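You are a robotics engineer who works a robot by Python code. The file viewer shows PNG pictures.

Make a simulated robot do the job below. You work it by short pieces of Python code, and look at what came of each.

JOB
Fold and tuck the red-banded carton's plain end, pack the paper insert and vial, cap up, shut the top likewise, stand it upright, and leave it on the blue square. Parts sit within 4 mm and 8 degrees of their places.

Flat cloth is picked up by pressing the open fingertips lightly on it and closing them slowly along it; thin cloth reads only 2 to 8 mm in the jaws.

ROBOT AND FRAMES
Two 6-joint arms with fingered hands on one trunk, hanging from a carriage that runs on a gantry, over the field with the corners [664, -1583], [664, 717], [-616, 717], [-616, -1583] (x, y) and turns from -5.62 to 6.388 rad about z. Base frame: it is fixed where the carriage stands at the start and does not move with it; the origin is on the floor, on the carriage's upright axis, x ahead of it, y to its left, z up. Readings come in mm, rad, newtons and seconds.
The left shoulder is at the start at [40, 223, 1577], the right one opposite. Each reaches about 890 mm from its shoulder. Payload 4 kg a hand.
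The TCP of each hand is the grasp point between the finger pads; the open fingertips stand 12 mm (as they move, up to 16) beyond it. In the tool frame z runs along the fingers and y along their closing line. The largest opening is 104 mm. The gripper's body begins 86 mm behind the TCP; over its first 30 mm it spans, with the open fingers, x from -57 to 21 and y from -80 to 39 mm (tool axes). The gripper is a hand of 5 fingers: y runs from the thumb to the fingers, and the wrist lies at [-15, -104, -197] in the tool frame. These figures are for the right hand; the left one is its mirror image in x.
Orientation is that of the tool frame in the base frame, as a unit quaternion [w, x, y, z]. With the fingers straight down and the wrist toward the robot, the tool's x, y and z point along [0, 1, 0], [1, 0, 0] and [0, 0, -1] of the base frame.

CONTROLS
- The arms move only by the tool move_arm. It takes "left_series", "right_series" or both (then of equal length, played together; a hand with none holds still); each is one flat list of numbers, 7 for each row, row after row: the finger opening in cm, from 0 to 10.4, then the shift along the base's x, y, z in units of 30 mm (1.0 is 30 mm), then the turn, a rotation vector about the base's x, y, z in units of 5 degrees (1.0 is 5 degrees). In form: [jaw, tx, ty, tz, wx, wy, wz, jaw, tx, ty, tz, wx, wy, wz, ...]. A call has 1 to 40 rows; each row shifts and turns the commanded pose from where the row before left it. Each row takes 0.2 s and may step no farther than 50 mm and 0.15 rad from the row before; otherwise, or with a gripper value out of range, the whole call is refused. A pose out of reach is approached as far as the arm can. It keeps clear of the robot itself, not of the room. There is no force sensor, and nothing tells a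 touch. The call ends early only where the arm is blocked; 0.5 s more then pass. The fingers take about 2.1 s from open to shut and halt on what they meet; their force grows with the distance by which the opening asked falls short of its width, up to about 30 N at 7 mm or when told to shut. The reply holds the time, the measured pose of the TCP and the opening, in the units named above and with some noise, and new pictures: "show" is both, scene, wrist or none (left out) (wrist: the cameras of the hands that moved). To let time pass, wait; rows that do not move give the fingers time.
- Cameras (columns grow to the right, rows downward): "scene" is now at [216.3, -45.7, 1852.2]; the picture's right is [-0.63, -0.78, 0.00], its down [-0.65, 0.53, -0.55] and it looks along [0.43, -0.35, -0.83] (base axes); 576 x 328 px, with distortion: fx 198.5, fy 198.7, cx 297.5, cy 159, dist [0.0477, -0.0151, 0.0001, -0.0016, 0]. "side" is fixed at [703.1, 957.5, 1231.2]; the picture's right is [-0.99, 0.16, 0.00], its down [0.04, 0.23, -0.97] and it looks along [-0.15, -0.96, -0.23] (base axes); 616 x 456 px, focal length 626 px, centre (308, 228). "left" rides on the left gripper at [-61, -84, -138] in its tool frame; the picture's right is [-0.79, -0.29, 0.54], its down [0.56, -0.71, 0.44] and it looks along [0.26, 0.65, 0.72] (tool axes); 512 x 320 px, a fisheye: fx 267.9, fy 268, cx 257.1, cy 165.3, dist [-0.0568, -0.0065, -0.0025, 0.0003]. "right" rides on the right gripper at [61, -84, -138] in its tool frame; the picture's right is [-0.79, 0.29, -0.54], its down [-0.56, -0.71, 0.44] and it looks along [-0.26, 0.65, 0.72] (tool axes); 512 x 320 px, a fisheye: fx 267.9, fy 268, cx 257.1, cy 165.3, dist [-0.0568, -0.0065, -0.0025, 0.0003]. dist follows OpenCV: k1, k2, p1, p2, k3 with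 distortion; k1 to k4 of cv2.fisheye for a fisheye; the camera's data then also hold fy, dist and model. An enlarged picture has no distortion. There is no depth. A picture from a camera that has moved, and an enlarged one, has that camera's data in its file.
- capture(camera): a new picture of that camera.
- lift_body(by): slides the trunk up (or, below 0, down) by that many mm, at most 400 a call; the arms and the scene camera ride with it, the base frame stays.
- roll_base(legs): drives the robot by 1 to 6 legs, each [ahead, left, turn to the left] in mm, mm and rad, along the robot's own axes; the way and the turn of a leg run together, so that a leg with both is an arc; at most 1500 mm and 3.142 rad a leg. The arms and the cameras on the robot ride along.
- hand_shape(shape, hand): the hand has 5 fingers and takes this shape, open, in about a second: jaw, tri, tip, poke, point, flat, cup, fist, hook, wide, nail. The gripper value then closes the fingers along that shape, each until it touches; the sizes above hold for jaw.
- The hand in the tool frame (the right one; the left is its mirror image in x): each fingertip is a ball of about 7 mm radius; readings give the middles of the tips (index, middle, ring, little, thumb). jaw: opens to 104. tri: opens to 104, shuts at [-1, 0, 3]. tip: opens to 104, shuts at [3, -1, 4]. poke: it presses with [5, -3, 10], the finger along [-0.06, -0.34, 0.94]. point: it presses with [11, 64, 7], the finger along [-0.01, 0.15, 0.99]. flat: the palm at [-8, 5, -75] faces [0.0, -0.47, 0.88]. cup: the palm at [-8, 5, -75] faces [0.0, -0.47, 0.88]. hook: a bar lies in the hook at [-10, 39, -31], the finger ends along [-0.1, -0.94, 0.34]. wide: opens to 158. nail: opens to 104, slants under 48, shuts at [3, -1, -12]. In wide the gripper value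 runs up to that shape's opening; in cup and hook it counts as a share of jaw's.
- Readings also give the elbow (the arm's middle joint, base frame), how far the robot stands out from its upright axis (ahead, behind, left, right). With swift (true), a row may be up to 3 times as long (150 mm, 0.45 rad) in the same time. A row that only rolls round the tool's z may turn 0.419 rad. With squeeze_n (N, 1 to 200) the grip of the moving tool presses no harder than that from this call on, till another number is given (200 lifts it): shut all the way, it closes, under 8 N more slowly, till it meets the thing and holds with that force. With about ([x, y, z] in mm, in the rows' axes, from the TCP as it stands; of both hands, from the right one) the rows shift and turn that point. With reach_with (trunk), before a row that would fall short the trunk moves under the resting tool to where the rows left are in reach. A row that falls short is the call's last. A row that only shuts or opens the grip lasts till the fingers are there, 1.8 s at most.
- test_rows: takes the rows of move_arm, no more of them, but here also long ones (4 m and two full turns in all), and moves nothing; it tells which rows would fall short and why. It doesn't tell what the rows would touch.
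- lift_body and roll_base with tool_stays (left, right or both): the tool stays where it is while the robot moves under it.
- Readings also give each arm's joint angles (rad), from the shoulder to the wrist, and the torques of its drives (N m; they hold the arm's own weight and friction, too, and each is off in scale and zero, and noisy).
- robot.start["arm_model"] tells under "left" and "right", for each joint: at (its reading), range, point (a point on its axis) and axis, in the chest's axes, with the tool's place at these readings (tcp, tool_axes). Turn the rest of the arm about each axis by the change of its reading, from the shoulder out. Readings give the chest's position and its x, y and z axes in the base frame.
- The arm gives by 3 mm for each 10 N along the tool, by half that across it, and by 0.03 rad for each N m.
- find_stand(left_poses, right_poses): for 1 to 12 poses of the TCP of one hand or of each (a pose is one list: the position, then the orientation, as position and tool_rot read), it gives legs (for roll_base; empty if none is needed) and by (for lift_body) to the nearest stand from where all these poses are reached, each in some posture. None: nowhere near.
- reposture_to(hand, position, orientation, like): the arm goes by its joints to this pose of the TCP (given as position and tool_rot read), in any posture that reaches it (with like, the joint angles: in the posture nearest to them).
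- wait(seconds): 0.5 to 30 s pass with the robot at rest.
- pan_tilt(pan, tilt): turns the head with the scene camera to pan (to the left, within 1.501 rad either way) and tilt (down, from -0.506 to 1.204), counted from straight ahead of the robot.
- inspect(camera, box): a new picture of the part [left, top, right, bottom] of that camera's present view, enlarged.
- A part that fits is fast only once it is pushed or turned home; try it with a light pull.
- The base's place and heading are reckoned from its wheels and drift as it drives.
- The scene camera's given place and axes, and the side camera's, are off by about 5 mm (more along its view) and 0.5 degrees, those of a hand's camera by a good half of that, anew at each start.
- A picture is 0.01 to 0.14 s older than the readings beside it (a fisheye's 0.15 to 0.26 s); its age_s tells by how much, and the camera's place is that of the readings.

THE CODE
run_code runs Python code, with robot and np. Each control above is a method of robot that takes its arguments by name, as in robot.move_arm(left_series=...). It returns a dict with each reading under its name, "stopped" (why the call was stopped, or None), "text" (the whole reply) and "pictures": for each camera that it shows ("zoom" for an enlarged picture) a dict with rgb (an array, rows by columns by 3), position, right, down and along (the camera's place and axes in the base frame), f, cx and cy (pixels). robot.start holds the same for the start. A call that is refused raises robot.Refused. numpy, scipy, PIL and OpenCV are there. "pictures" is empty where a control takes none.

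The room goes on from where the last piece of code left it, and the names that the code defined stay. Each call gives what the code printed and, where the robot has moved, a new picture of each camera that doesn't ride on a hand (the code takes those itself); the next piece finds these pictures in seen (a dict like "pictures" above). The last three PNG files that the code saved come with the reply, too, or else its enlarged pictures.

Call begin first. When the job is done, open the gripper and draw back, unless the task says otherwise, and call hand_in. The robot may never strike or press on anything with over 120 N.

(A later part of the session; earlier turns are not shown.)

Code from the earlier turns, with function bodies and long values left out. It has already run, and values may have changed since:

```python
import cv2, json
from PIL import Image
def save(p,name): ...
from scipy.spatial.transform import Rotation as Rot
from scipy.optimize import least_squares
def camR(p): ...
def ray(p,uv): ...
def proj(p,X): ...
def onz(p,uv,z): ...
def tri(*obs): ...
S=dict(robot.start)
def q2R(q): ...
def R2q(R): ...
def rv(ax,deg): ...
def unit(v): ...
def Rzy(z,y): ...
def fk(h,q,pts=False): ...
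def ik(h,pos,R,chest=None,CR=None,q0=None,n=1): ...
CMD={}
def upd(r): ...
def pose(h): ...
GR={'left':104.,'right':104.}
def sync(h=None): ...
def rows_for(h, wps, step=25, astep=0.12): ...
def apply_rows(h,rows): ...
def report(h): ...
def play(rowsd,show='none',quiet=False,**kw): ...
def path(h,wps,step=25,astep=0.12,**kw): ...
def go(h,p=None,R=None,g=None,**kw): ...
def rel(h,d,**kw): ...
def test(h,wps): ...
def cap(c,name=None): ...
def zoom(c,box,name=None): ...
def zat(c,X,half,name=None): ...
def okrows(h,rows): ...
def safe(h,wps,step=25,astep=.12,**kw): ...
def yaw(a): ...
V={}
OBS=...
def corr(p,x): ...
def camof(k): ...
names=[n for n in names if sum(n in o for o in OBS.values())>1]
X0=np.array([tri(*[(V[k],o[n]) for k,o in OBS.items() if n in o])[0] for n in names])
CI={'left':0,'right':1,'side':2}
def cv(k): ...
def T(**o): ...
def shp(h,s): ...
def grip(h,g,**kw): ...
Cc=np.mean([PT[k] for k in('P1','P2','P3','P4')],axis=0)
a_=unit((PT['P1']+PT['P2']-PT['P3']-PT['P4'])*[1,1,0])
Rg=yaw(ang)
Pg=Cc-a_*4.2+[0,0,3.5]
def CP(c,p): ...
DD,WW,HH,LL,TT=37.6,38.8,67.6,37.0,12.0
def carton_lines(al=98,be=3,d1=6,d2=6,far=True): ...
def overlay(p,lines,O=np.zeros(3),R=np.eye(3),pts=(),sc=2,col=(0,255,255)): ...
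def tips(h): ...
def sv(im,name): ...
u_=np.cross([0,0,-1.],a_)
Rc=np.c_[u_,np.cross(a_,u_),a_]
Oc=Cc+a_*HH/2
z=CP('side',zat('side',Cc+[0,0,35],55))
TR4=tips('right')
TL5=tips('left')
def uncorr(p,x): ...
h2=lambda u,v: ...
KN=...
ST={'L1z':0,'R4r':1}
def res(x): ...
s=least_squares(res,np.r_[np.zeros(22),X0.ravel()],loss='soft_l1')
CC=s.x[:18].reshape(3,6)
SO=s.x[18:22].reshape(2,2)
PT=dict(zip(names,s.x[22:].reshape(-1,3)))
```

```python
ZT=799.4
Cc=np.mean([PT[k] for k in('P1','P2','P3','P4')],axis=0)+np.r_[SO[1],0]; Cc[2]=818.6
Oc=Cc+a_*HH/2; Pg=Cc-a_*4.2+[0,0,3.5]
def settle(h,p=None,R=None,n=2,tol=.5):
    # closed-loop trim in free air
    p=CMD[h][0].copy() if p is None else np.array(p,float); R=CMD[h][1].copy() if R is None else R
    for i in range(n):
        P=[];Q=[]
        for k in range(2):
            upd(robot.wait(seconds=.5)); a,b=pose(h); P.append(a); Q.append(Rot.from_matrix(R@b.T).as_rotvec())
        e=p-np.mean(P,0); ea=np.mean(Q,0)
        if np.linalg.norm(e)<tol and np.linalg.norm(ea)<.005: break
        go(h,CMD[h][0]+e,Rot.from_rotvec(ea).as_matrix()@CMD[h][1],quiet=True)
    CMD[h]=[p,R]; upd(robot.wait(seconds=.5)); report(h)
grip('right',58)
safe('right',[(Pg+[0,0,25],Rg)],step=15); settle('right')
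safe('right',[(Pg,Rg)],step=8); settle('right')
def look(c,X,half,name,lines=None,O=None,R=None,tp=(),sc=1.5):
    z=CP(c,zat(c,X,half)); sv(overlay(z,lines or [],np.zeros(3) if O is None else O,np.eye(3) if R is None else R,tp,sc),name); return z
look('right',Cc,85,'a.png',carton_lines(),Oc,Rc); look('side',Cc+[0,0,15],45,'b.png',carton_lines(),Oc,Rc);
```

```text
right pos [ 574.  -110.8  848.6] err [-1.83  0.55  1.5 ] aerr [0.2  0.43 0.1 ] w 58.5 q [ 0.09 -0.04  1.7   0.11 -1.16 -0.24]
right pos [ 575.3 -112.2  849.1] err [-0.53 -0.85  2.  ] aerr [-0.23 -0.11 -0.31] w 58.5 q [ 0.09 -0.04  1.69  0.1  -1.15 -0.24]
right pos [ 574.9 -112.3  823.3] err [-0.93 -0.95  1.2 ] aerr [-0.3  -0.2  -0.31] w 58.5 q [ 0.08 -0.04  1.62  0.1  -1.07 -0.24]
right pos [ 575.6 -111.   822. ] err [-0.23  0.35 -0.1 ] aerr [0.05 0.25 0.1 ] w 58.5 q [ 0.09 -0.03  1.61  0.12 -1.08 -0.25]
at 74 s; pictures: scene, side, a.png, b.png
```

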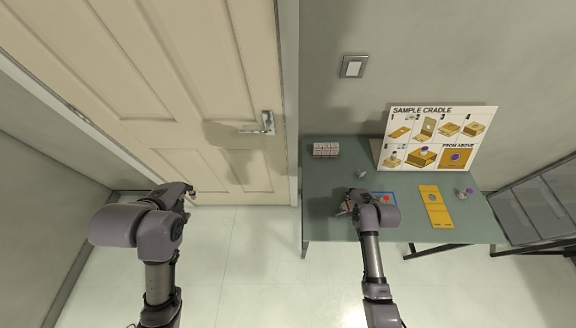

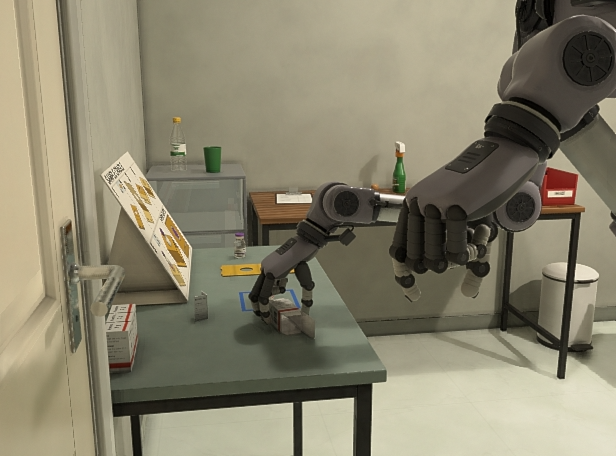

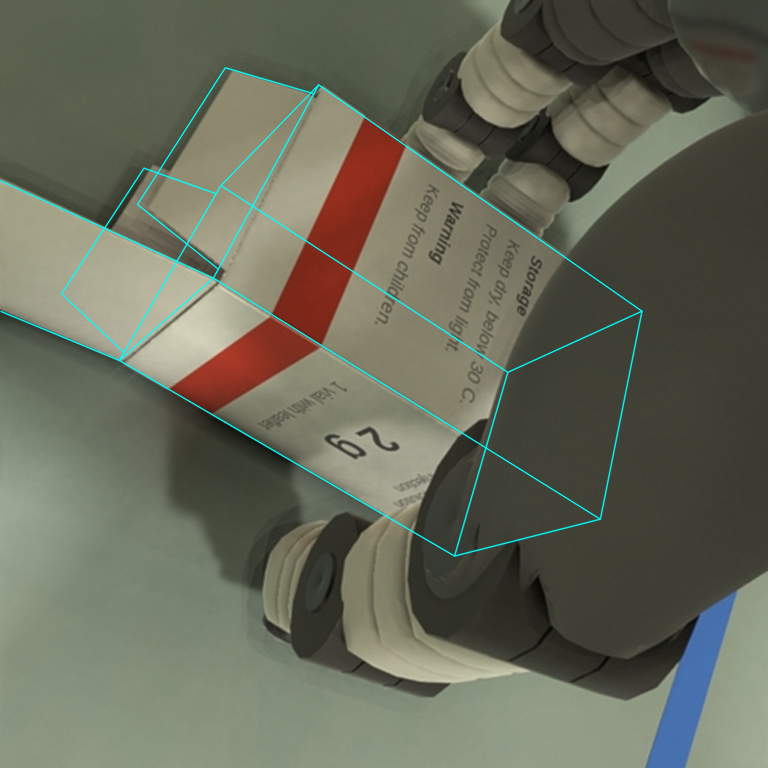

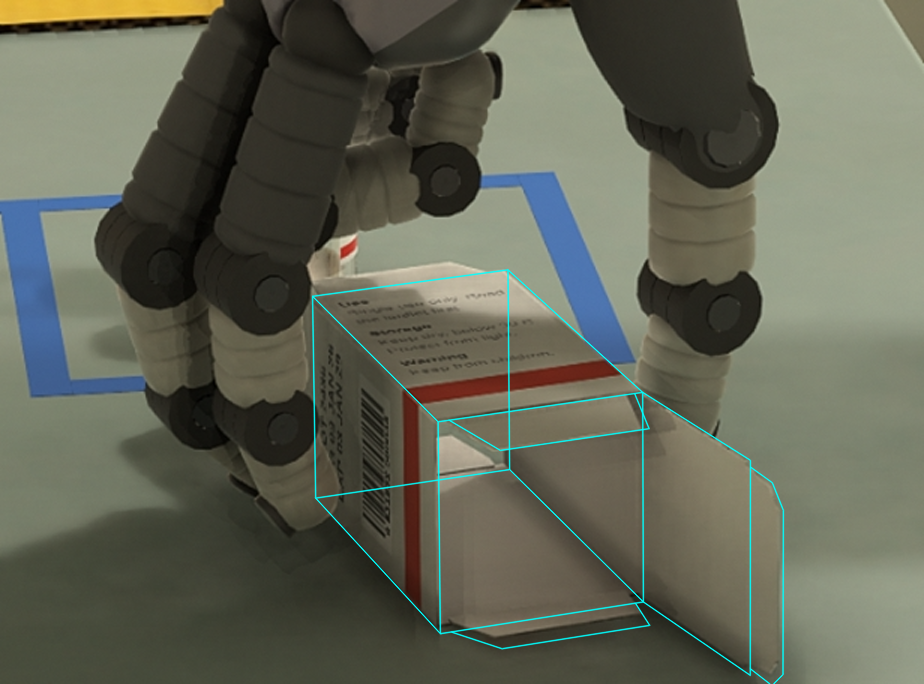

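```python
grip('right',44,squeeze_n=5); grip('right',28,squeeze_n=5); upd(robot.wait(seconds=1)); print(S['right_gripper_width'],S['right_fingertips'])
look('right',Cc,85,'a.png',carton_lines(),Oc,Rc)
p,R=pose('right'); HO=R.T@(Oc-p); HR=R.T@Rc; print(HO,HR)
def cart(h='right'):
    p,R=pose(h); return p+R@HO, R@HR
rel('right',[0,0,40],step=8); upd(robot.wait(seconds=.5)); print(S['right_gripper_width'],S['right_fingertips'])
O,R=cart(); look('right',O-R[:,2]*20,85,'b.png',carton_lines(),O,R); look('side',O,45,'c.png',carton_lines(),O,R);
```

```text
34.3 [[7.5, 23.8, 3.8], [-10.2, 23.4, 4.0], [-27.1, -5.0, -63.9], [-42.3, -7.8, -68.6], [0.8, -26.0, 2.8]]
[37.5   0.21  3.47] [[-0. -0.  1.]
 [ 1.  0.  0.]
 [-0.  1.  0.]]
right pos [ 576.7 -111.7  860.5] err [ 0.87 -0.35 -1.6 ] aerr [0.05 0.25 0.1 ] w 34.3 q [ 0.1  -0.03  1.73  0.11 -1.2  -0.24]
34.3 [[7.5, 23.8, 3.8], [-10.2, 23.4, 4.0], [-27.1, -5.0, -63.9], [-42.3, -7.8, -68.6], [0.8, -26.0, 2.8]]
at 79 s; pictures: scene, side, a.png, b.png, c.png
```

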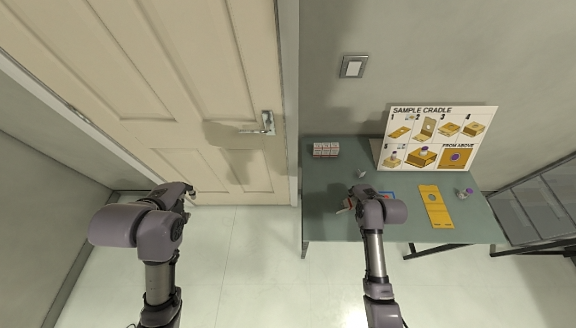

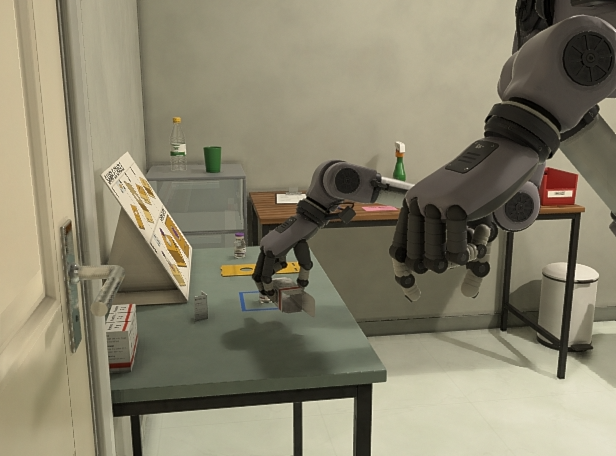

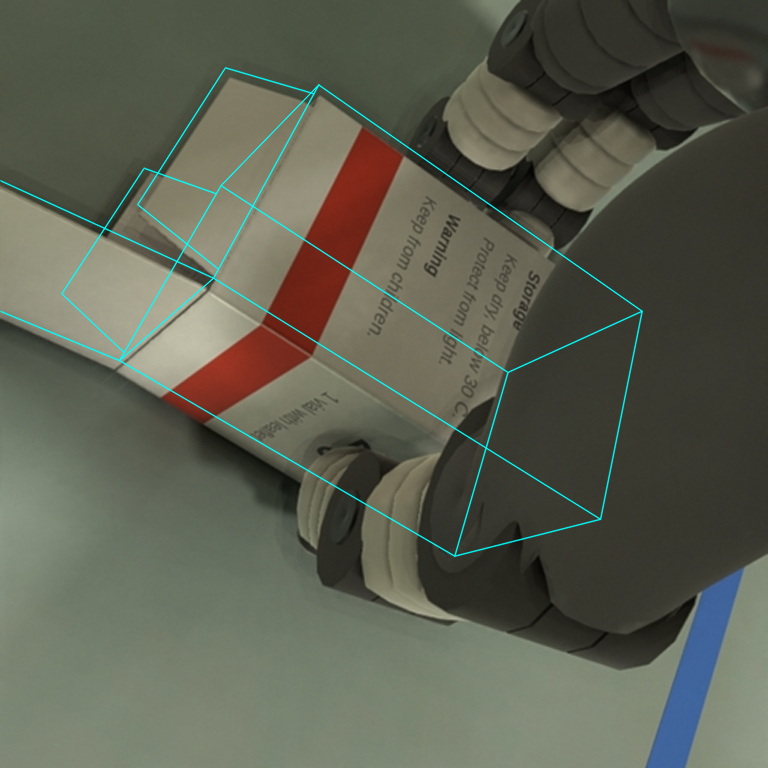

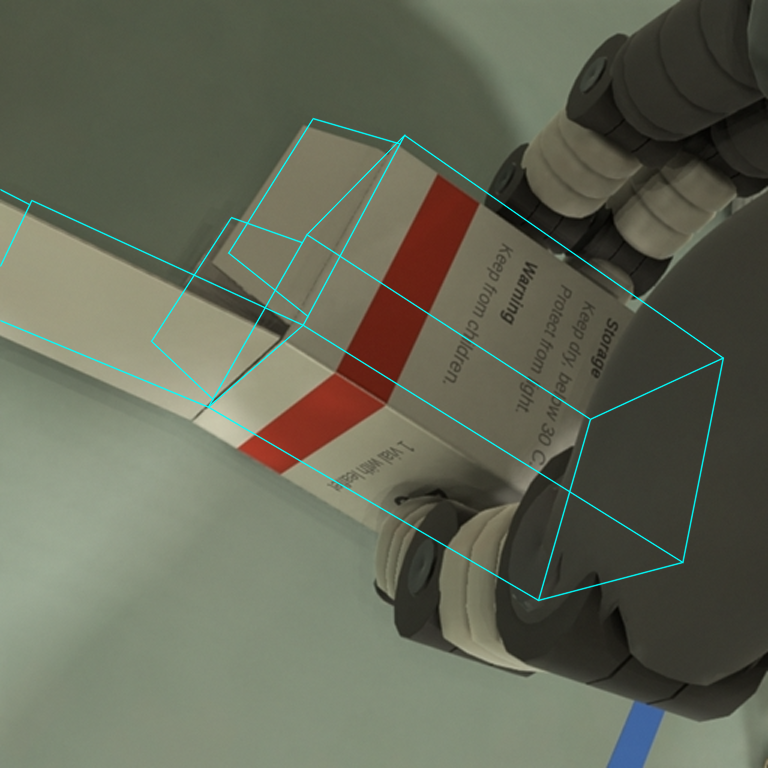

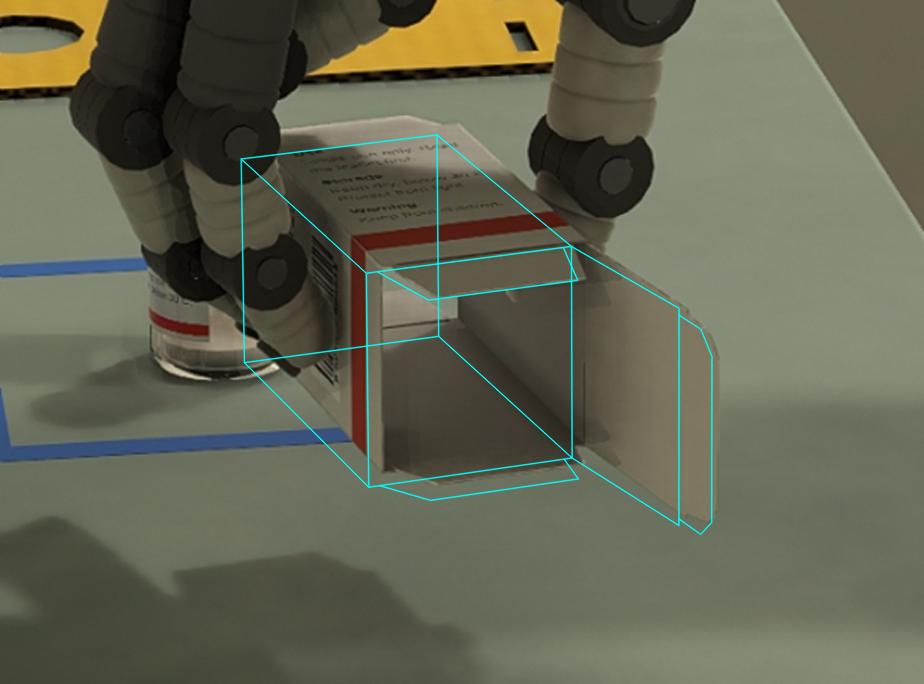

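```python
O,R=cart()
zA=look('side',O-R[:,2]*10,36,'a.png',sc=2)
zB=look('right',O-R[:,2]*5,70,'b.png',sc=2)
```

```text
at 79 s; pictures: a.png, b.png
```

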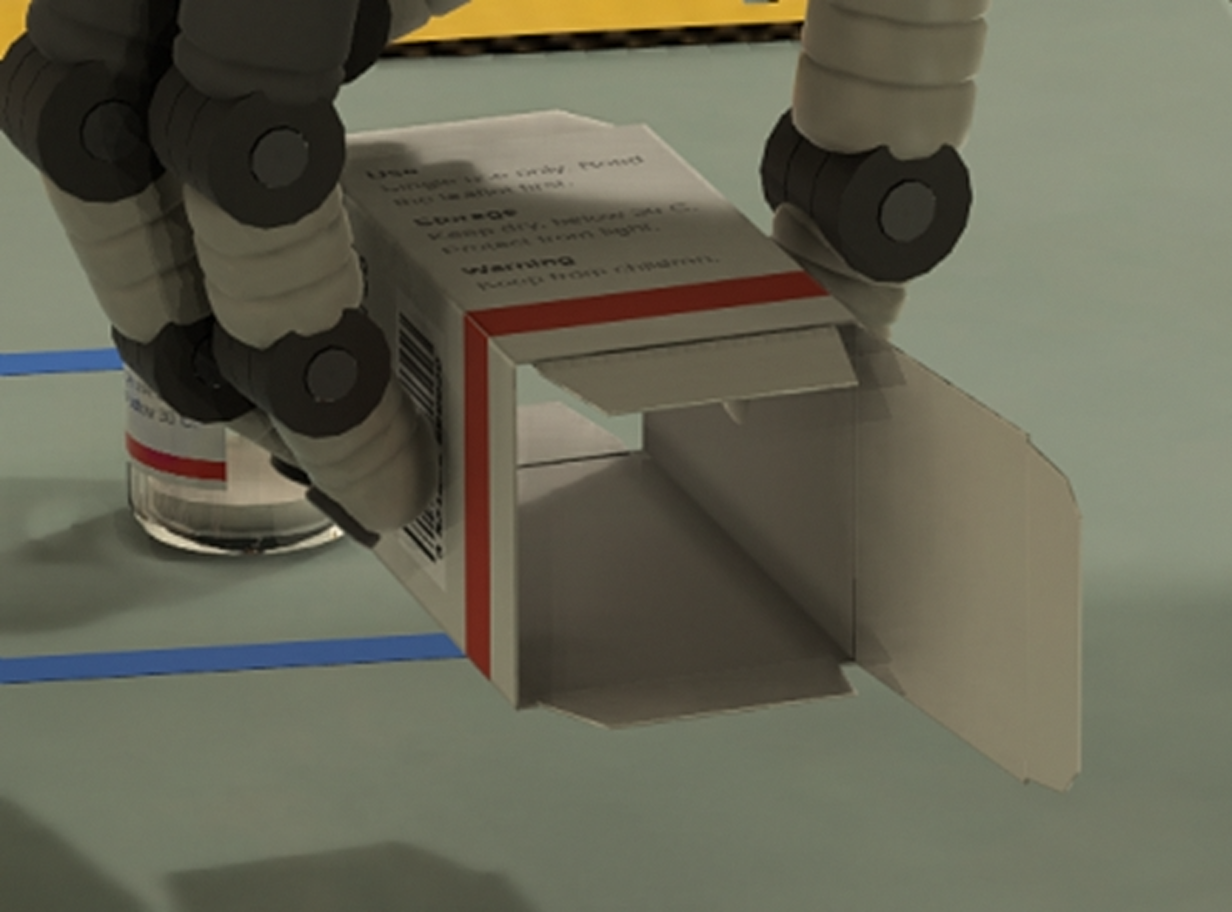

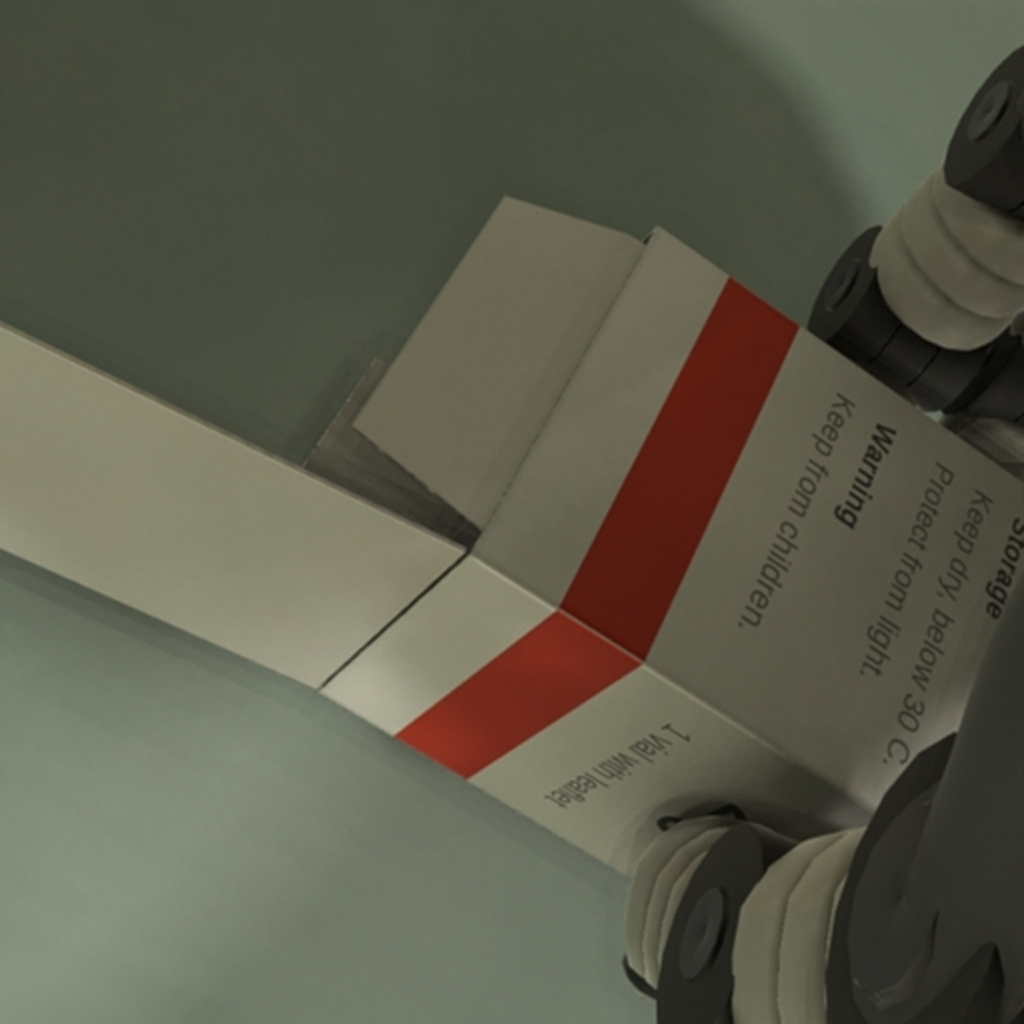

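```python
def hs(uv,sc): return ((uv[0]+.5)/sc-.5,(uv[1]+.5)/sc-.5)
def fitpose(obs,O0,R0_,dims=False,prior=(3,.08)):
    # obs: (pic,(su,sv,far),uv)
    def f(x):
        R=Rot.from_rotvec(x[3:6]).as_matrix()@R0_; O=O0+x[:3]; d=np.array([DD,WW,HH])+(x[6:9] if dims else 0)
        o=[(proj(p,O+R@np.array([k[0]*d[0]/2,k[1]*d[1]/2,-k[2]*d[2]]))[0]-uv)/1.0 for p,k,uv in obs]
        return np.r_[np.concatenate(o),x[:3]/prior[0],x[3:6]/prior[1],x[6:9]/1.]
    s=least_squares(f,np.zeros(9)); x=s.x
    print('shift',R0_.T@x[:3],'rot',np.degrees(R0_.T@x[3:6]),'dims',x[6:9]+[DD,WW,HH],'res',s.fun[:-9])
    return O0+x[:3],Rot.from_rotvec(x[3:6]).as_matrix()@R0_
obs=[(zA,k,hs(uv,2)) for k,uv in [((1,-1,0),(517,364)),((1,1,0),(518,709)),((-1,-1,0),(855,322)),((-1,1,0),(855,662)),((-1,-1,1),(645,124))]]
obs+=[(zB,k,hs(uv,2)) for k,uv in [((1,-1,0),(657,226)),((-1,-1,0),(468,552)),((-1,1,0),(319,688))]]
O1,R1=fitpose(obs,O,R,dims=True)
p,Rt_=pose('right'); HO=Rt_.T@(O1-p); HR=Rt_.T@R1; print(HO,HR)
def holdpose(O,R):
    Rt=R@HR.T; return np.array(O)-Rt@HO,Rt
for chest in ([64,0,1357],[64,0,1420],[20,0,1400],[100,0,1420]):
    Ow=np.array([560,0,970.]); p,Rt_=holdpose(Ow,np.eye(3))
    print(chest,'R',ik('right',p,Rt_,chest=chest))
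    for lean in (0,25):
        Rw=rv([1,0,0],-lean)@yaw(-90); pt=Ow-Rw@[-11.6,66,-1.8]
        print('   L',lean,ik('left',pt,Rw,chest=chest))
```

```text
shift [-2.92 -1.28  0.8 ] rot [-0.9   1.04 -0.24] dims [37.78 37.47 68.7 ] res [ 0.74  1.22  0.41  1.08  5.37  1.43  4.13  1.93  0.46  0.29  0.89 -0.59  3.13 -1.68  4.91 -2.79]
[38.31 -2.72  2.2 ] [[-0.02 -0.02  1.  ]
 [ 1.    0.01  0.02]
 [-0.01  1.    0.02]]
[64, 0, 1357] R (array([ 0.06, -0.05,  0.  ,  1.47,  1.59, -0.93, -0.07]), np.float64(1.2345252321461847e-15), np.float64(0.3544163565377015))
   L 0 (array([ 0.48, -0.28,  0.  ,  1.6 ,  0.43, -1.97, -1.26]), np.float64(2.237543126168681e-09), np.float64(0.03344142256881777))
   L 25 (array([ 0.4 , -0.04,  0.  ,  1.51,  1.07, -1.73, -1.27]), np.float64(5.1910282410896624e-09), np.float64(0.27857848778279903))
[64, 0, 1420] R (array([ 0.16, -0.02,  0.  ,  1.12,  1.79, -0.96, -0.37]), np.float64(6.297611960169853e-15), np.float64(0.3852332013410553))
   L 0 (array([ 0.43, -0.25,  0.  ,  1.46,  0.43, -1.82, -1.35]), np.float64(7.461313247207109e-10), np.float64(0.14800651179862762))
   L 25 (array([ 0.41, -0.04,  0.  ,  1.3 ,  1.05, -1.63, -1.44]), np.float64(2.672434533991101e-13), np.float64(0.3663083816329431))
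[20, 0, 1400] R (array([ 0.28, -0.02,  0.  ,  1.03,  1.77, -0.96, -0.34]), np.float64(6.573485493595215e-13), np.float64(0.3839927388519365))
   L 0 (array([ 0.58, -0.22,  0.  ,  1.29,  0.46, -1.78, -1.33]), np.float64(8.586679423788876e-16), np.float64(0.17677997533671955))
   L 25 (array([ 0.57, -0.03,  0.  ,  1.11,  1.06, -1.61, -1.47]), np.float64(1.6371861776393118e-10), np.float64(0.3695763077969748))
[100, 0, 1420] R (array([ 0.04, -0.02,  0.  ,  1.27,  1.77, -0.96, -0.34]), np.float64(1.270108464675425e-10), np.float64(0.380941846994884))
   L 0 (array([ 0.33, -0.29,  0.  ,  1.62,  0.39, -1.87, -1.35]), np.float64(8.507138139077213e-11), np.float64(0.11380908387992567))
   L 25 (array([ 0.29, -0.04,  0.  ,  1.48,  1.05, -1.66, -1.4 ]), np.float64(5.5060302224814335e-09), np.float64(0.34635055492504274))
at 79 s; pictures: none, as the robot has not moved
```

```python
WW=37.6; HH=68.0
Ow=np.array([560,0,970.]); ph,Rh=holdpose(Ow,np.eye(3))
safe('right',[(CMD['right'][0]+[0,-10,90],None),(ph,Rh)],step=20,astep=.1)
r=upd(robot.lift_body(by=60,tool_stays='right')); 
r=upd(robot.roll_base(legs=[[-25,-120,0]],tool_stays='right')); sync(); print(S['chest position'],S['chest axes']); report('left')
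go('right',ph,Rh); settle('right')
shp('left','point'); GR['left']=104.; grip('left',104); print(S['left_fingertips'],S['left_gripper_width'])
def Rwk(lean,yw=-90): return rv([1,0,0],-lean)@yaw(yw)
def tipl(i=0): return np.array(S['left_fingertips'][i])
FT=tipl()
Rw=Rwk(20)
safe('left',[(Ow+[20,70,70]-Rw@FT,Rw)]); upd(robot.wait(seconds=.5))
O,R=cart(); tp=[(tips('left')[0],6.6)]
zB=look('right',O+[0,0,15],80,'a.png',carton_lines(),O,R,tp); zL=look('left',O+[0,0,15],60,'b.png',carton_lines(),O,R,tp);  zA=look('side',O+[0,0,15],55,'c.png',carton_lines(),O,R,tp)
```

```text
right pos [563.6  -3.7 930.3] err [ 0.1  -2.2  -1.42] aerr [ 0.32  0.06 -0.18] w 33.7 q [ 0.08  0.25  1.4   1.92 -0.98 -0.13]
[38.8, 6.2, 1417.5] [[1.0, 0.0018, 0.0001], [-0.0018, 1.0, 0.0002], [-0.0001, -0.0002, 1.0]]
left pos [ 471.8  324.2 1109.3] err [0. 0. 0.] aerr [0. 0. 0.] w 39.1 q [ 0.09  0.23  2.35  0.11 -1.8   0.26]
right pos [563.6  -3.6 931.4] err [ 0.1  -2.1  -0.32] aerr [ 0.03  0.   -0.13] w 33.7 q [ 0.25 -0.    1.02  1.82 -0.97 -0.39]
right pos [562.9   0.4 932.4] err [-0.6   1.9   0.68] aerr [ 0.03 -0.23 -0.13] w 34.0 q [ 0.25 -0.01  1.02  1.82 -0.97 -0.41]
[[-12.1, 63.4, -1.1], [10.4, -6.8, -56.6], [26.7, -10.4, -63.4], [41.9, -11.3, -66.6], [-18.0, 31.4, -27.1]] 0.3
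left pos [ 590.2  131.4 1017.7] err [-1.9   2.2   0.42] aerr [ 0.3   0.19 -0.27] w 0.3 q [ 0.57  0.08  1.34  1.09 -1.77 -1.29]
at 99 s; pictures: scene, side, a.png, b.png, c.png
```

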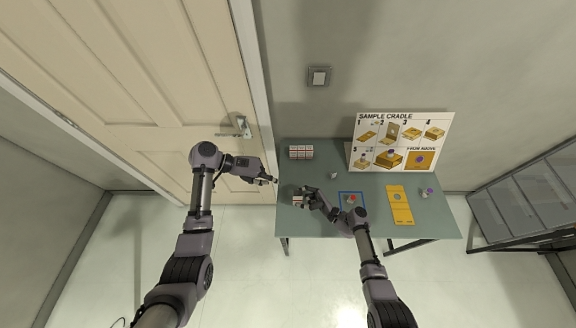

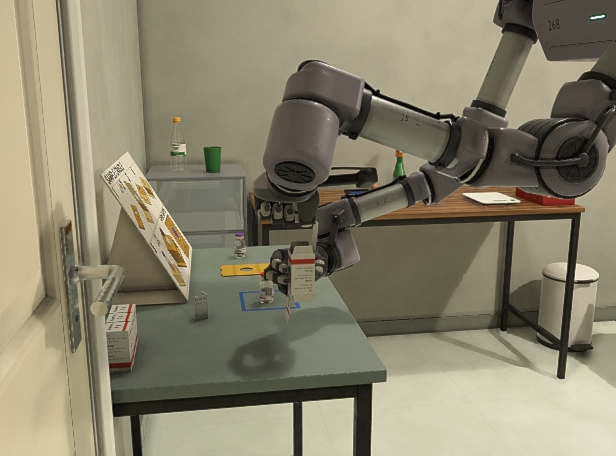

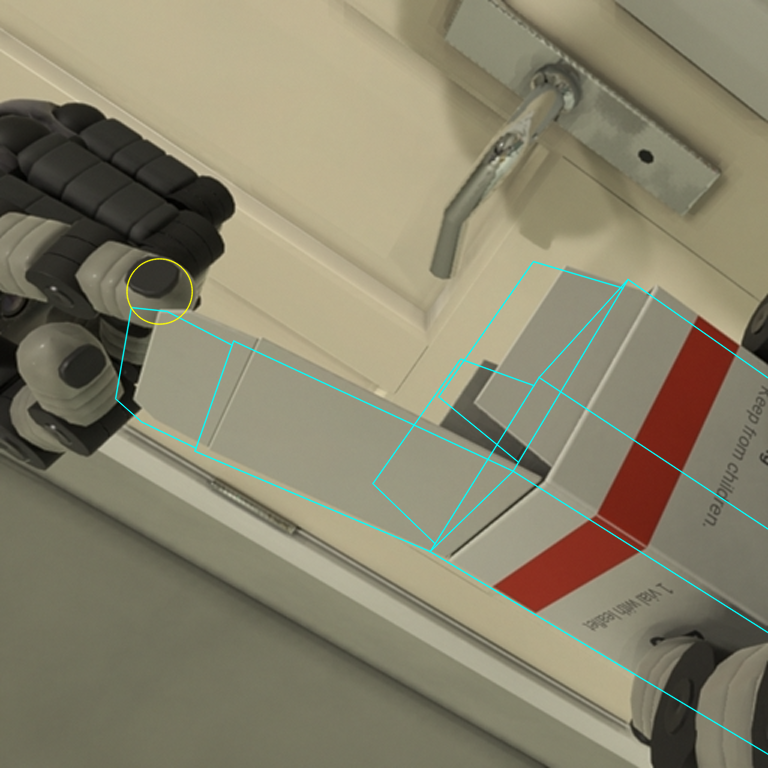

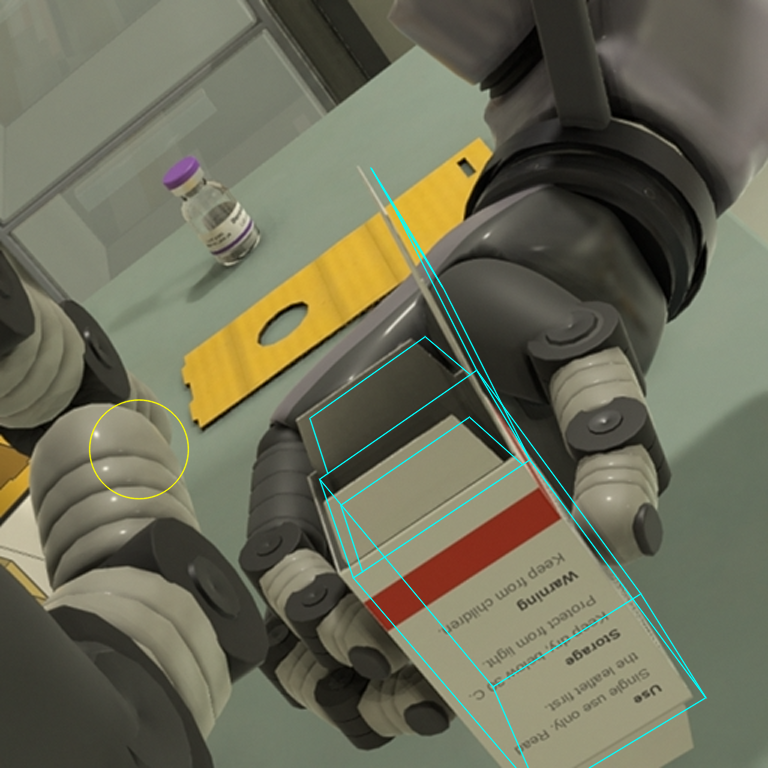

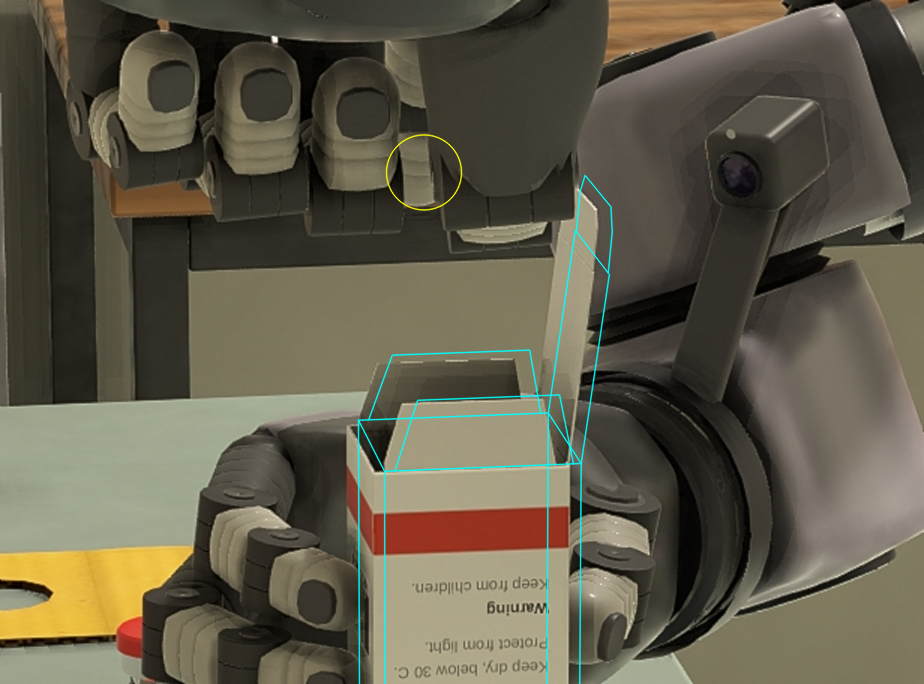

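```python
safe('left',[(CMD['left'][0]+[0,10,30],None)])
shp('left','poke'); GR['left']=104.; grip('left',104); upd(robot.wait(seconds=.5)); FT=tipl(); print(S['left_fingertips'])
safe('left',[(Ow+[6,38,36]-Rw@FT,Rw)],step=15)
A=[];B=[];Cm=[]
for i in range(8):
    upd(robot.wait(seconds=.5)); A.append(np.r_[pose('left')[0],np.degrees(Rot.from_matrix(pose('left')[1]@Rw.T).as_rotvec()),FT-tipl()]); B.append(np.r_[pose('right')[0],np.degrees(Rot.from_matrix(pose('right')[1]@Rh.T).as_rotvec())])
    p=cap('right'); Cm.append(np.r_[p['position'],p['along']*57.3])
print(np.array(A));print(np.array(B));print(np.array(Cm))
O,R=cart(); tp=[(tips('left')[0],6.6)]
zB=look('right',O+[0,10,10],65,'a.png',carton_lines(),O,R,tp,sc=2); zL=look('left',O+[0,10,0],65,'b.png',carton_lines(),O,R,tp,sc=2);  zA=look('side',O+[0,0,15],45,'c.png',carton_lines(),O,R,tp)
```

```text
left pos [ 590.1  139.7 1047.9] err [-2.    0.5   0.62] aerr [0.19 0.25 0.07] w 0.3 q [ 0.58  0.11  1.42  1.14 -1.81 -1.21]
[[-4.9, 0.0, 3.0], [10.0, -4.4, -46.6], [26.2, -7.6, -54.7], [42.9, -10.4, -62.4], [-5.6, -3.1, -40.9]]
left pos [ 573.3   38.9 1009.6] err [ 2.4  -0.13  0.78] aerr [0.19 0.13 0.09] w 0.3 q [ 0.5  -0.13  1.42  0.89 -1.74 -1.26]
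[[ 573.3    39.4  1009.8     0.19    0.13    0.09    0.      0.      0.  ]
 [ 570.8    39.4  1008.8     0.19    0.13    0.09    0.      0.      0.  ]
 [ 570.9    39.4  1008.8     0.19    0.13    0.09    0.      0.      0.  ]
 [ 570.8    39.4  1008.8     0.19    0.13    0.09    0.      0.      0.  ]
 [ 570.8    39.4  1008.8     0.19    0.13    0.09    0.      0.      0.  ]
 [ 570.8    39.4  1008.8     0.19    0.13    0.09    0.      0.      0.  ]
 [ 570.9    39.4  1008.8     0.19    0.13    0.09    0.      0.      0.  ]
 [ 570.8    39.4  1008.8     0.19    0.13    0.09    0.      0.      0.  ]]
[[562.9    0.4  932.4    0.03  -0.23  -0.13]
 [562.9    0.4  932.4    0.03  -0.23  -0.13]
 [562.9    0.4  932.4    0.03  -0.23  -0.13]
 [562.9    0.4  932.4    0.03  -0.23  -0.13]
 [562.9    0.4  932.4    0.03  -0.23  -0.13]
 [562.9    0.4  932.4    0.03  -0.23  -0.13]
 [562.9    0.4  932.4    0.03  -0.23  -0.13]
 [562.9    0.4  932.4    0.03  -0.23  -0.13]]
[[ 477.7  -140.2   987.1    37.18   41.61  -13.01]
 [ 477.7  -140.2   987.1    37.18   41.61  -13.01]
 [ 477.7  -140.2   987.1    37.18   41.61  -13.01]
 [ 477.7  -140.2   987.1    37.18   41.61  -13.01]
 [ 477.7  -140.2   987.1    37.18   41.61  -13.01]
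 [ 477.7  -140.2   987.1    37.18   41.61  -13.01]
 [ 477.7  -140.2   987.1    37.18   41.61  -13.01]
 [ 477.7  -140.2   987.1    37.18   41.61  -13.01]]
at 108 s; pictures: scene, side, a.png, b.png, c.png
```

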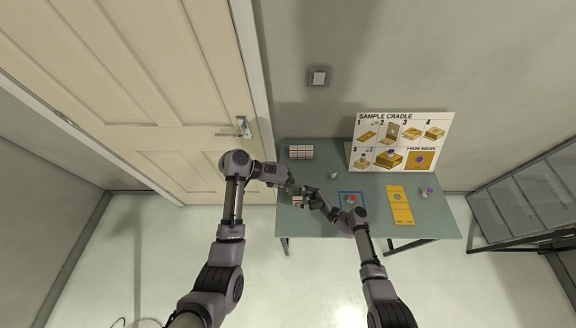

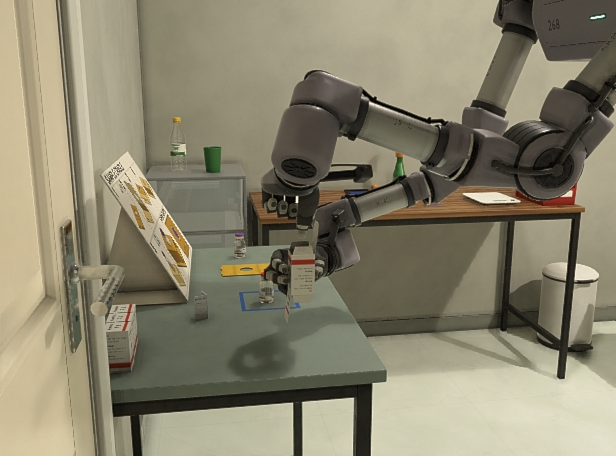

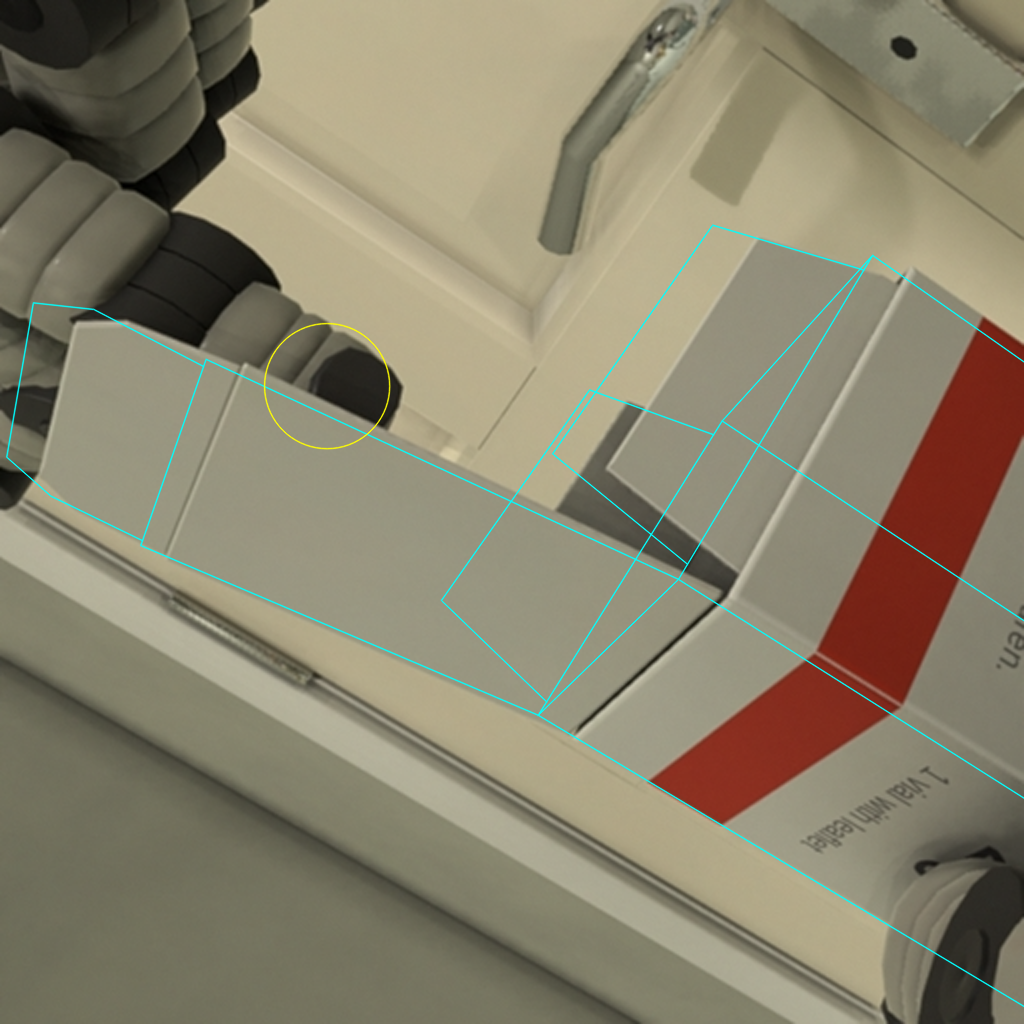

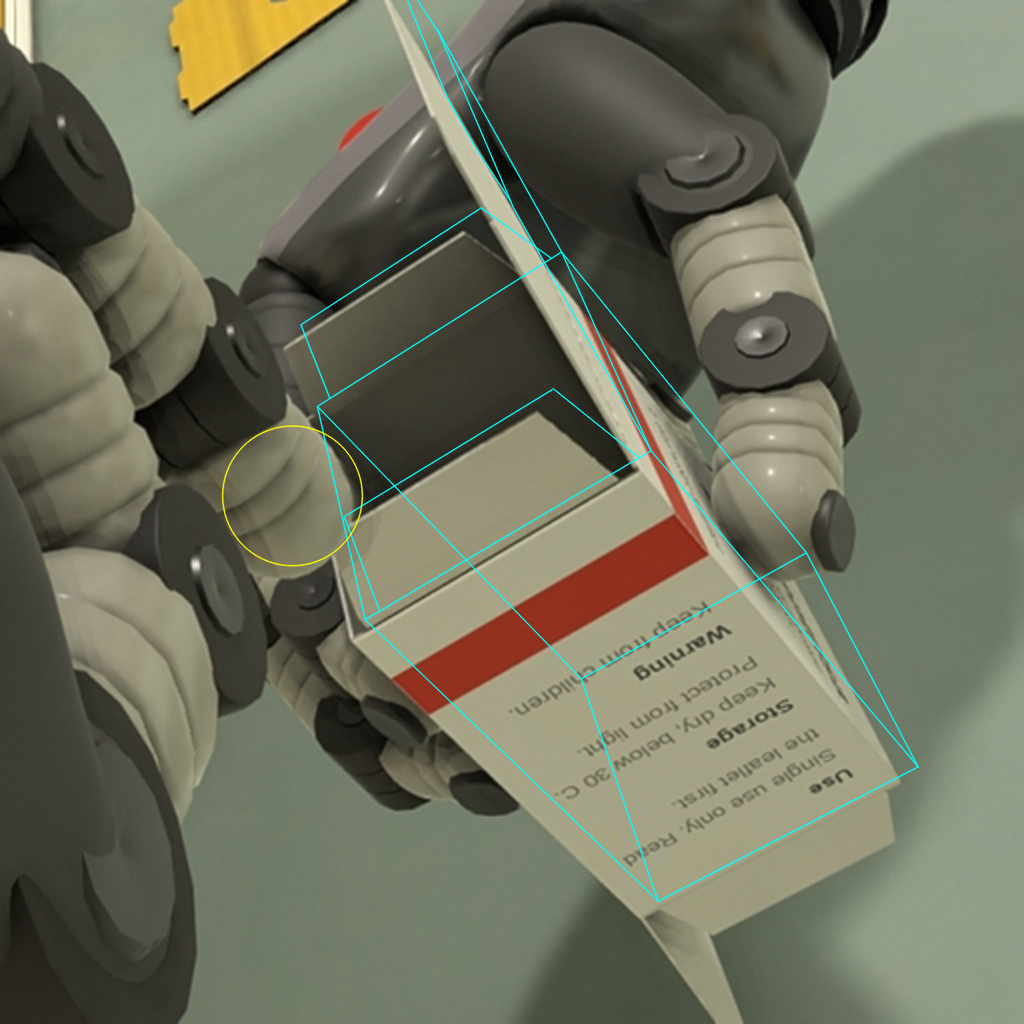

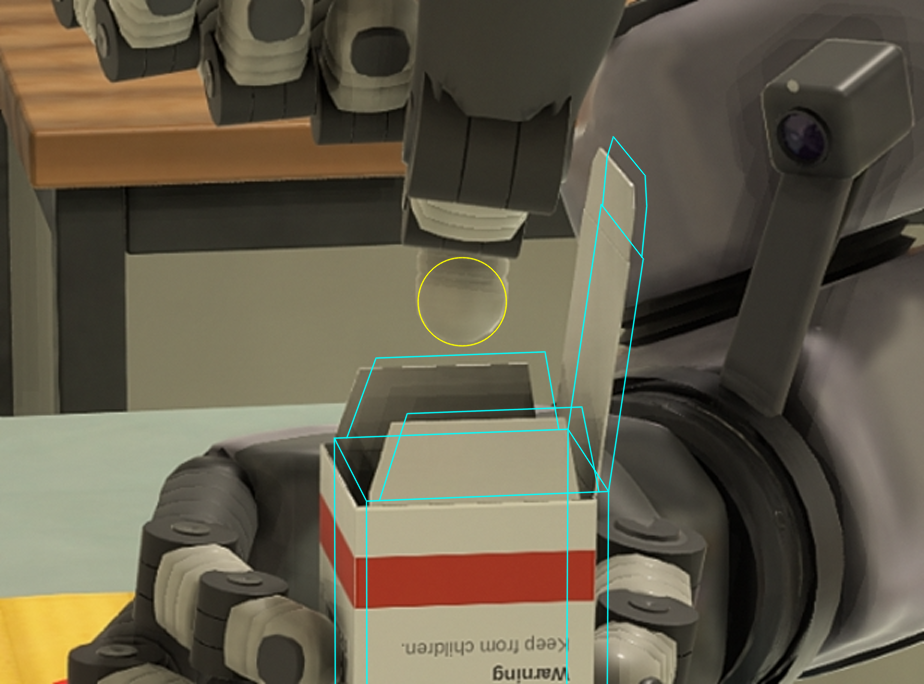

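```python
def jointfit(views,O0,R0_,tipw,sig=None):
    # views: list of (pic, sigma_t, [(key,uv)...]); key = (su,sv,far) corner, or 'tip'
    n=len(views)
    def cams(x): return [corr(v[0],x[9+6*i:15+6*i]) for i,v in enumerate(views)]
    def f(x):
        R=Rot.from_rotvec(x[3:6]).as_matrix()@R0_; O=O0+x[:3]; o=[]
        for p,v in zip(cams(x),views):
            for k,uv in v[2]:
                X=tipw+x[6:9] if k=='tip' else O+R@np.array([k[0]*DD/2,k[1]*WW/2,-k[2]*HH])
                o.append((proj(p,X)[0]-uv)/(1.5 if k=='tip' else 1.0))
        pr=[np.r_[x[9+6*i:12+6*i]/v[1],x[12+6*i:15+6*i]/.003] for i,v in enumerate(views)]
        return np.r_[np.concatenate(o),x[:3]/10,x[3:6]/.2,x[6:9]/1.2,np.concatenate(pr)]
    s=least_squares(f,np.zeros(9+6*n)); x=s.x; m=sum(len(v[2]) for v in views)*2
    O=O0+x[:3]; R=Rot.from_rotvec(x[3:6]).as_matrix()@R0_; t=tipw+x[6:9]
    print('O',O,'rot',np.degrees(Rot.from_matrix(R).as_rotvec()),'tip shift',x[6:9],'tip in carton',R.T@(t-O)); print('res',s.fun[:m]); print('cam',x[9:].reshape(-1,6)[:,:3])
    return O,R,t,cams(x)
H=lambda L,sc:[(k,hs(uv,sc)) for k,uv in L]
views=[(zB,1.2,H([((1,-1,0),(913,268)),((-1,-1,0),(728,597)),((-1,1,0),(574,736)),('tip',(341,388))],2)),
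(zL,1.2,H([((1,1,0),(354,637)),((-1,1,0),(641,472)),((-1,1,1),(899,782)),((1,1,1),(646,916)),('tip',(291,513))],2)),
(zA,2.5,H([((1,-1,0),(320,445)),((1,1,0),(355,506)),((-1,1,0),(595,499)),('tip',(462,300))],1.5))]
O1,R1,t1,cs=jointfit(views,O,R,tips('left')[0])
print('cmd tip',CMD['left'][0]+CMD['left'][1]@FT)
sv(overlay(cs[0],carton_lines(),O1,R1,[(t1,6.6)],1.5),'a.png'); sv(overlay(cs[1],carton_lines(),O1,R1,[(t1,6.6)],1.5),'b.png')
```

```text
O [560.1    0.53 967.93] rot [ 0.19 -0.71  0.39] tip shift [-0.21 -0.88 -1.27] tip in carton [ 6.29 37.04 36.59]
res [-0.03 -0.34 -0.02 -0.    0.39 -1.65 -0.71  3.18  2.04  0.35 -0.48 -0.27  0.57  0.48 -0.86  0.08 -1.47 -1.02  0.65 -0.46  0.03  0.5   0.83 -0.12
 -2.19  0.13]
cam [[-0.68 -1.    1.72]
 [ 0.76 -1.52 -0.47]
 [-0.69  0.78 -0.19]]
cmd tip [ 566.   38. 1006.]
at 108 s; pictures: a.png, b.png
```

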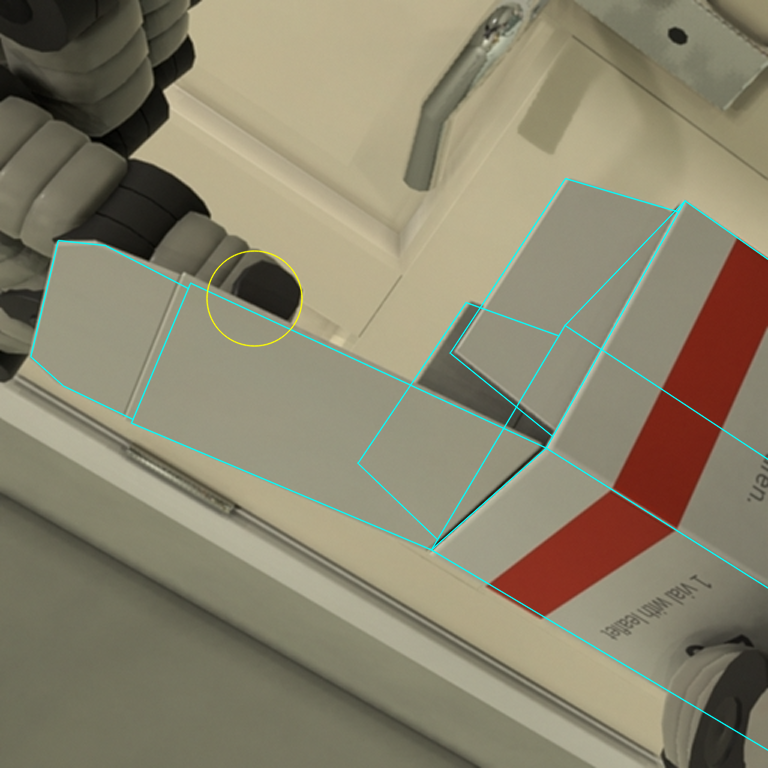

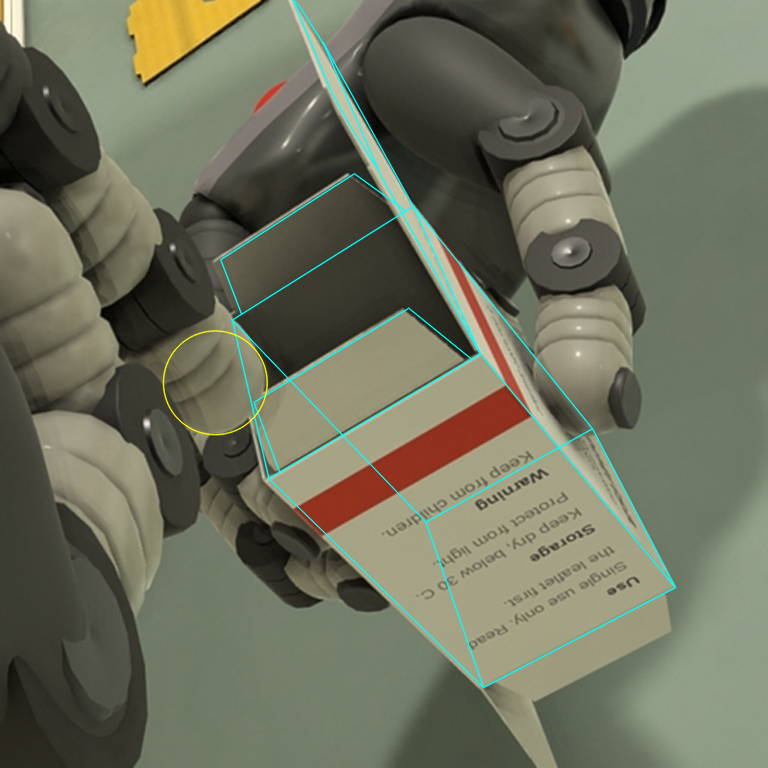

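```python
LL=37.5; TT=11.6
def xf(p,O,R):
    # camera data expressed in frame (O,R)
    q=dict(p); q['position']=R.T@(np.array(p['position'])-O)
    for k in('right','down','along'): q[k]=R.T@np.array(p[k])
    return q
def setfit(O1,R1,t1,cB,zB):
    global HO,HR,OW,RW,XB
    p,Rt=pose('right'); HO=Rt.T@(O1-p); HR=Rt.T@R1
    XB=np.r_[camR(zB)@(cB['position']-zB['position']),Rot.from_matrix(camR(cB)@camR(zB).T).as_rotvec()]
    RW=R1; OW=CMD['left'][0]+CMD['left'][1]@FT-(t1-O1)
    print('OW',OW)
setfit(O1,R1,t1,cs[0],zB)
def tipc(): return RW.T@(CMD['left'][0]+CMD['left'][1]@FT-OW)
def fpath(pts,R=None,step=3,astep=.06,**kw):
    R=CMD['left'][1] if R is None else R
    return safe('left',[(OW+RW@np.array(p,float)-R@FT,R) for p in pts],step=step,astep=astep,quiet=True,**kw)
def camB(X=(0,0,10),half=60):
    O,R=cart(); z=corr(CP('right',zat('right',O+R@np.array(X,float),half)),XB); return xf(z,O,R)
def camL(X=(0,0,5),half=60):
    z=CP('left',zat('left',OW+RW@np.array(X,float),half)); p,R=pose('left'); z=xf(z,p,R)
    pc,Rc_=CMD['left']; z=xf(z,-Rc_.T@pc,Rc_.T); return xf(z,OW,RW)
SOFF=np.zeros(3)
def camS(X=(0,0,10),half=36):
    z=CP('side',zat('side',OW+RW@np.array(X,float),half)); return xf(z,O1+SOFF,R1)
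def three(lines=None,X=(0,0,10),name='a.png',tip=True,half=58):
    global zB,zL,zA
    upd(robot.wait(seconds=.5))
    zB=camB(X,half); zL=camL(X,half); zA=camS(X,half*.62); tp=[(tipc(),6.6)] if tip else []
    ims=[overlay(z,lines or [],pts=tp,sc=1.25) for z in(zB,zL)]
    s=overlay(zA,lines or [],pts=tp,sc=640/456)[:640,112:752]
    im=np.hstack(ims+[s]); 
    if name: sv(im,name)
    return im
def dustarc(sg,ths,s=9,r=7.0,u=2):
    return [(u,sg*(18.5-s*np.sin(np.radians(t))+r*np.cos(np.radians(t))),s*np.cos(np.radians(t))+r*np.sin(np.radians(t))) for t in ths]
fpath([(2,32,20),(2,30,10)],step=6)
fpath(dustarc(1,[0,20,40,60]))
three(None,name='a.png')
fpath(dustarc(1,[80,100]))
three(None,name='b.png')
fpath([(2,12,14),(2,18,26)])
three(carton_lines(d2=45),name='c.png');
```

```text
OW [560.42   1.04 969.21]
at 117 s; pictures: scene, side, a.png, b.png, c.png
```

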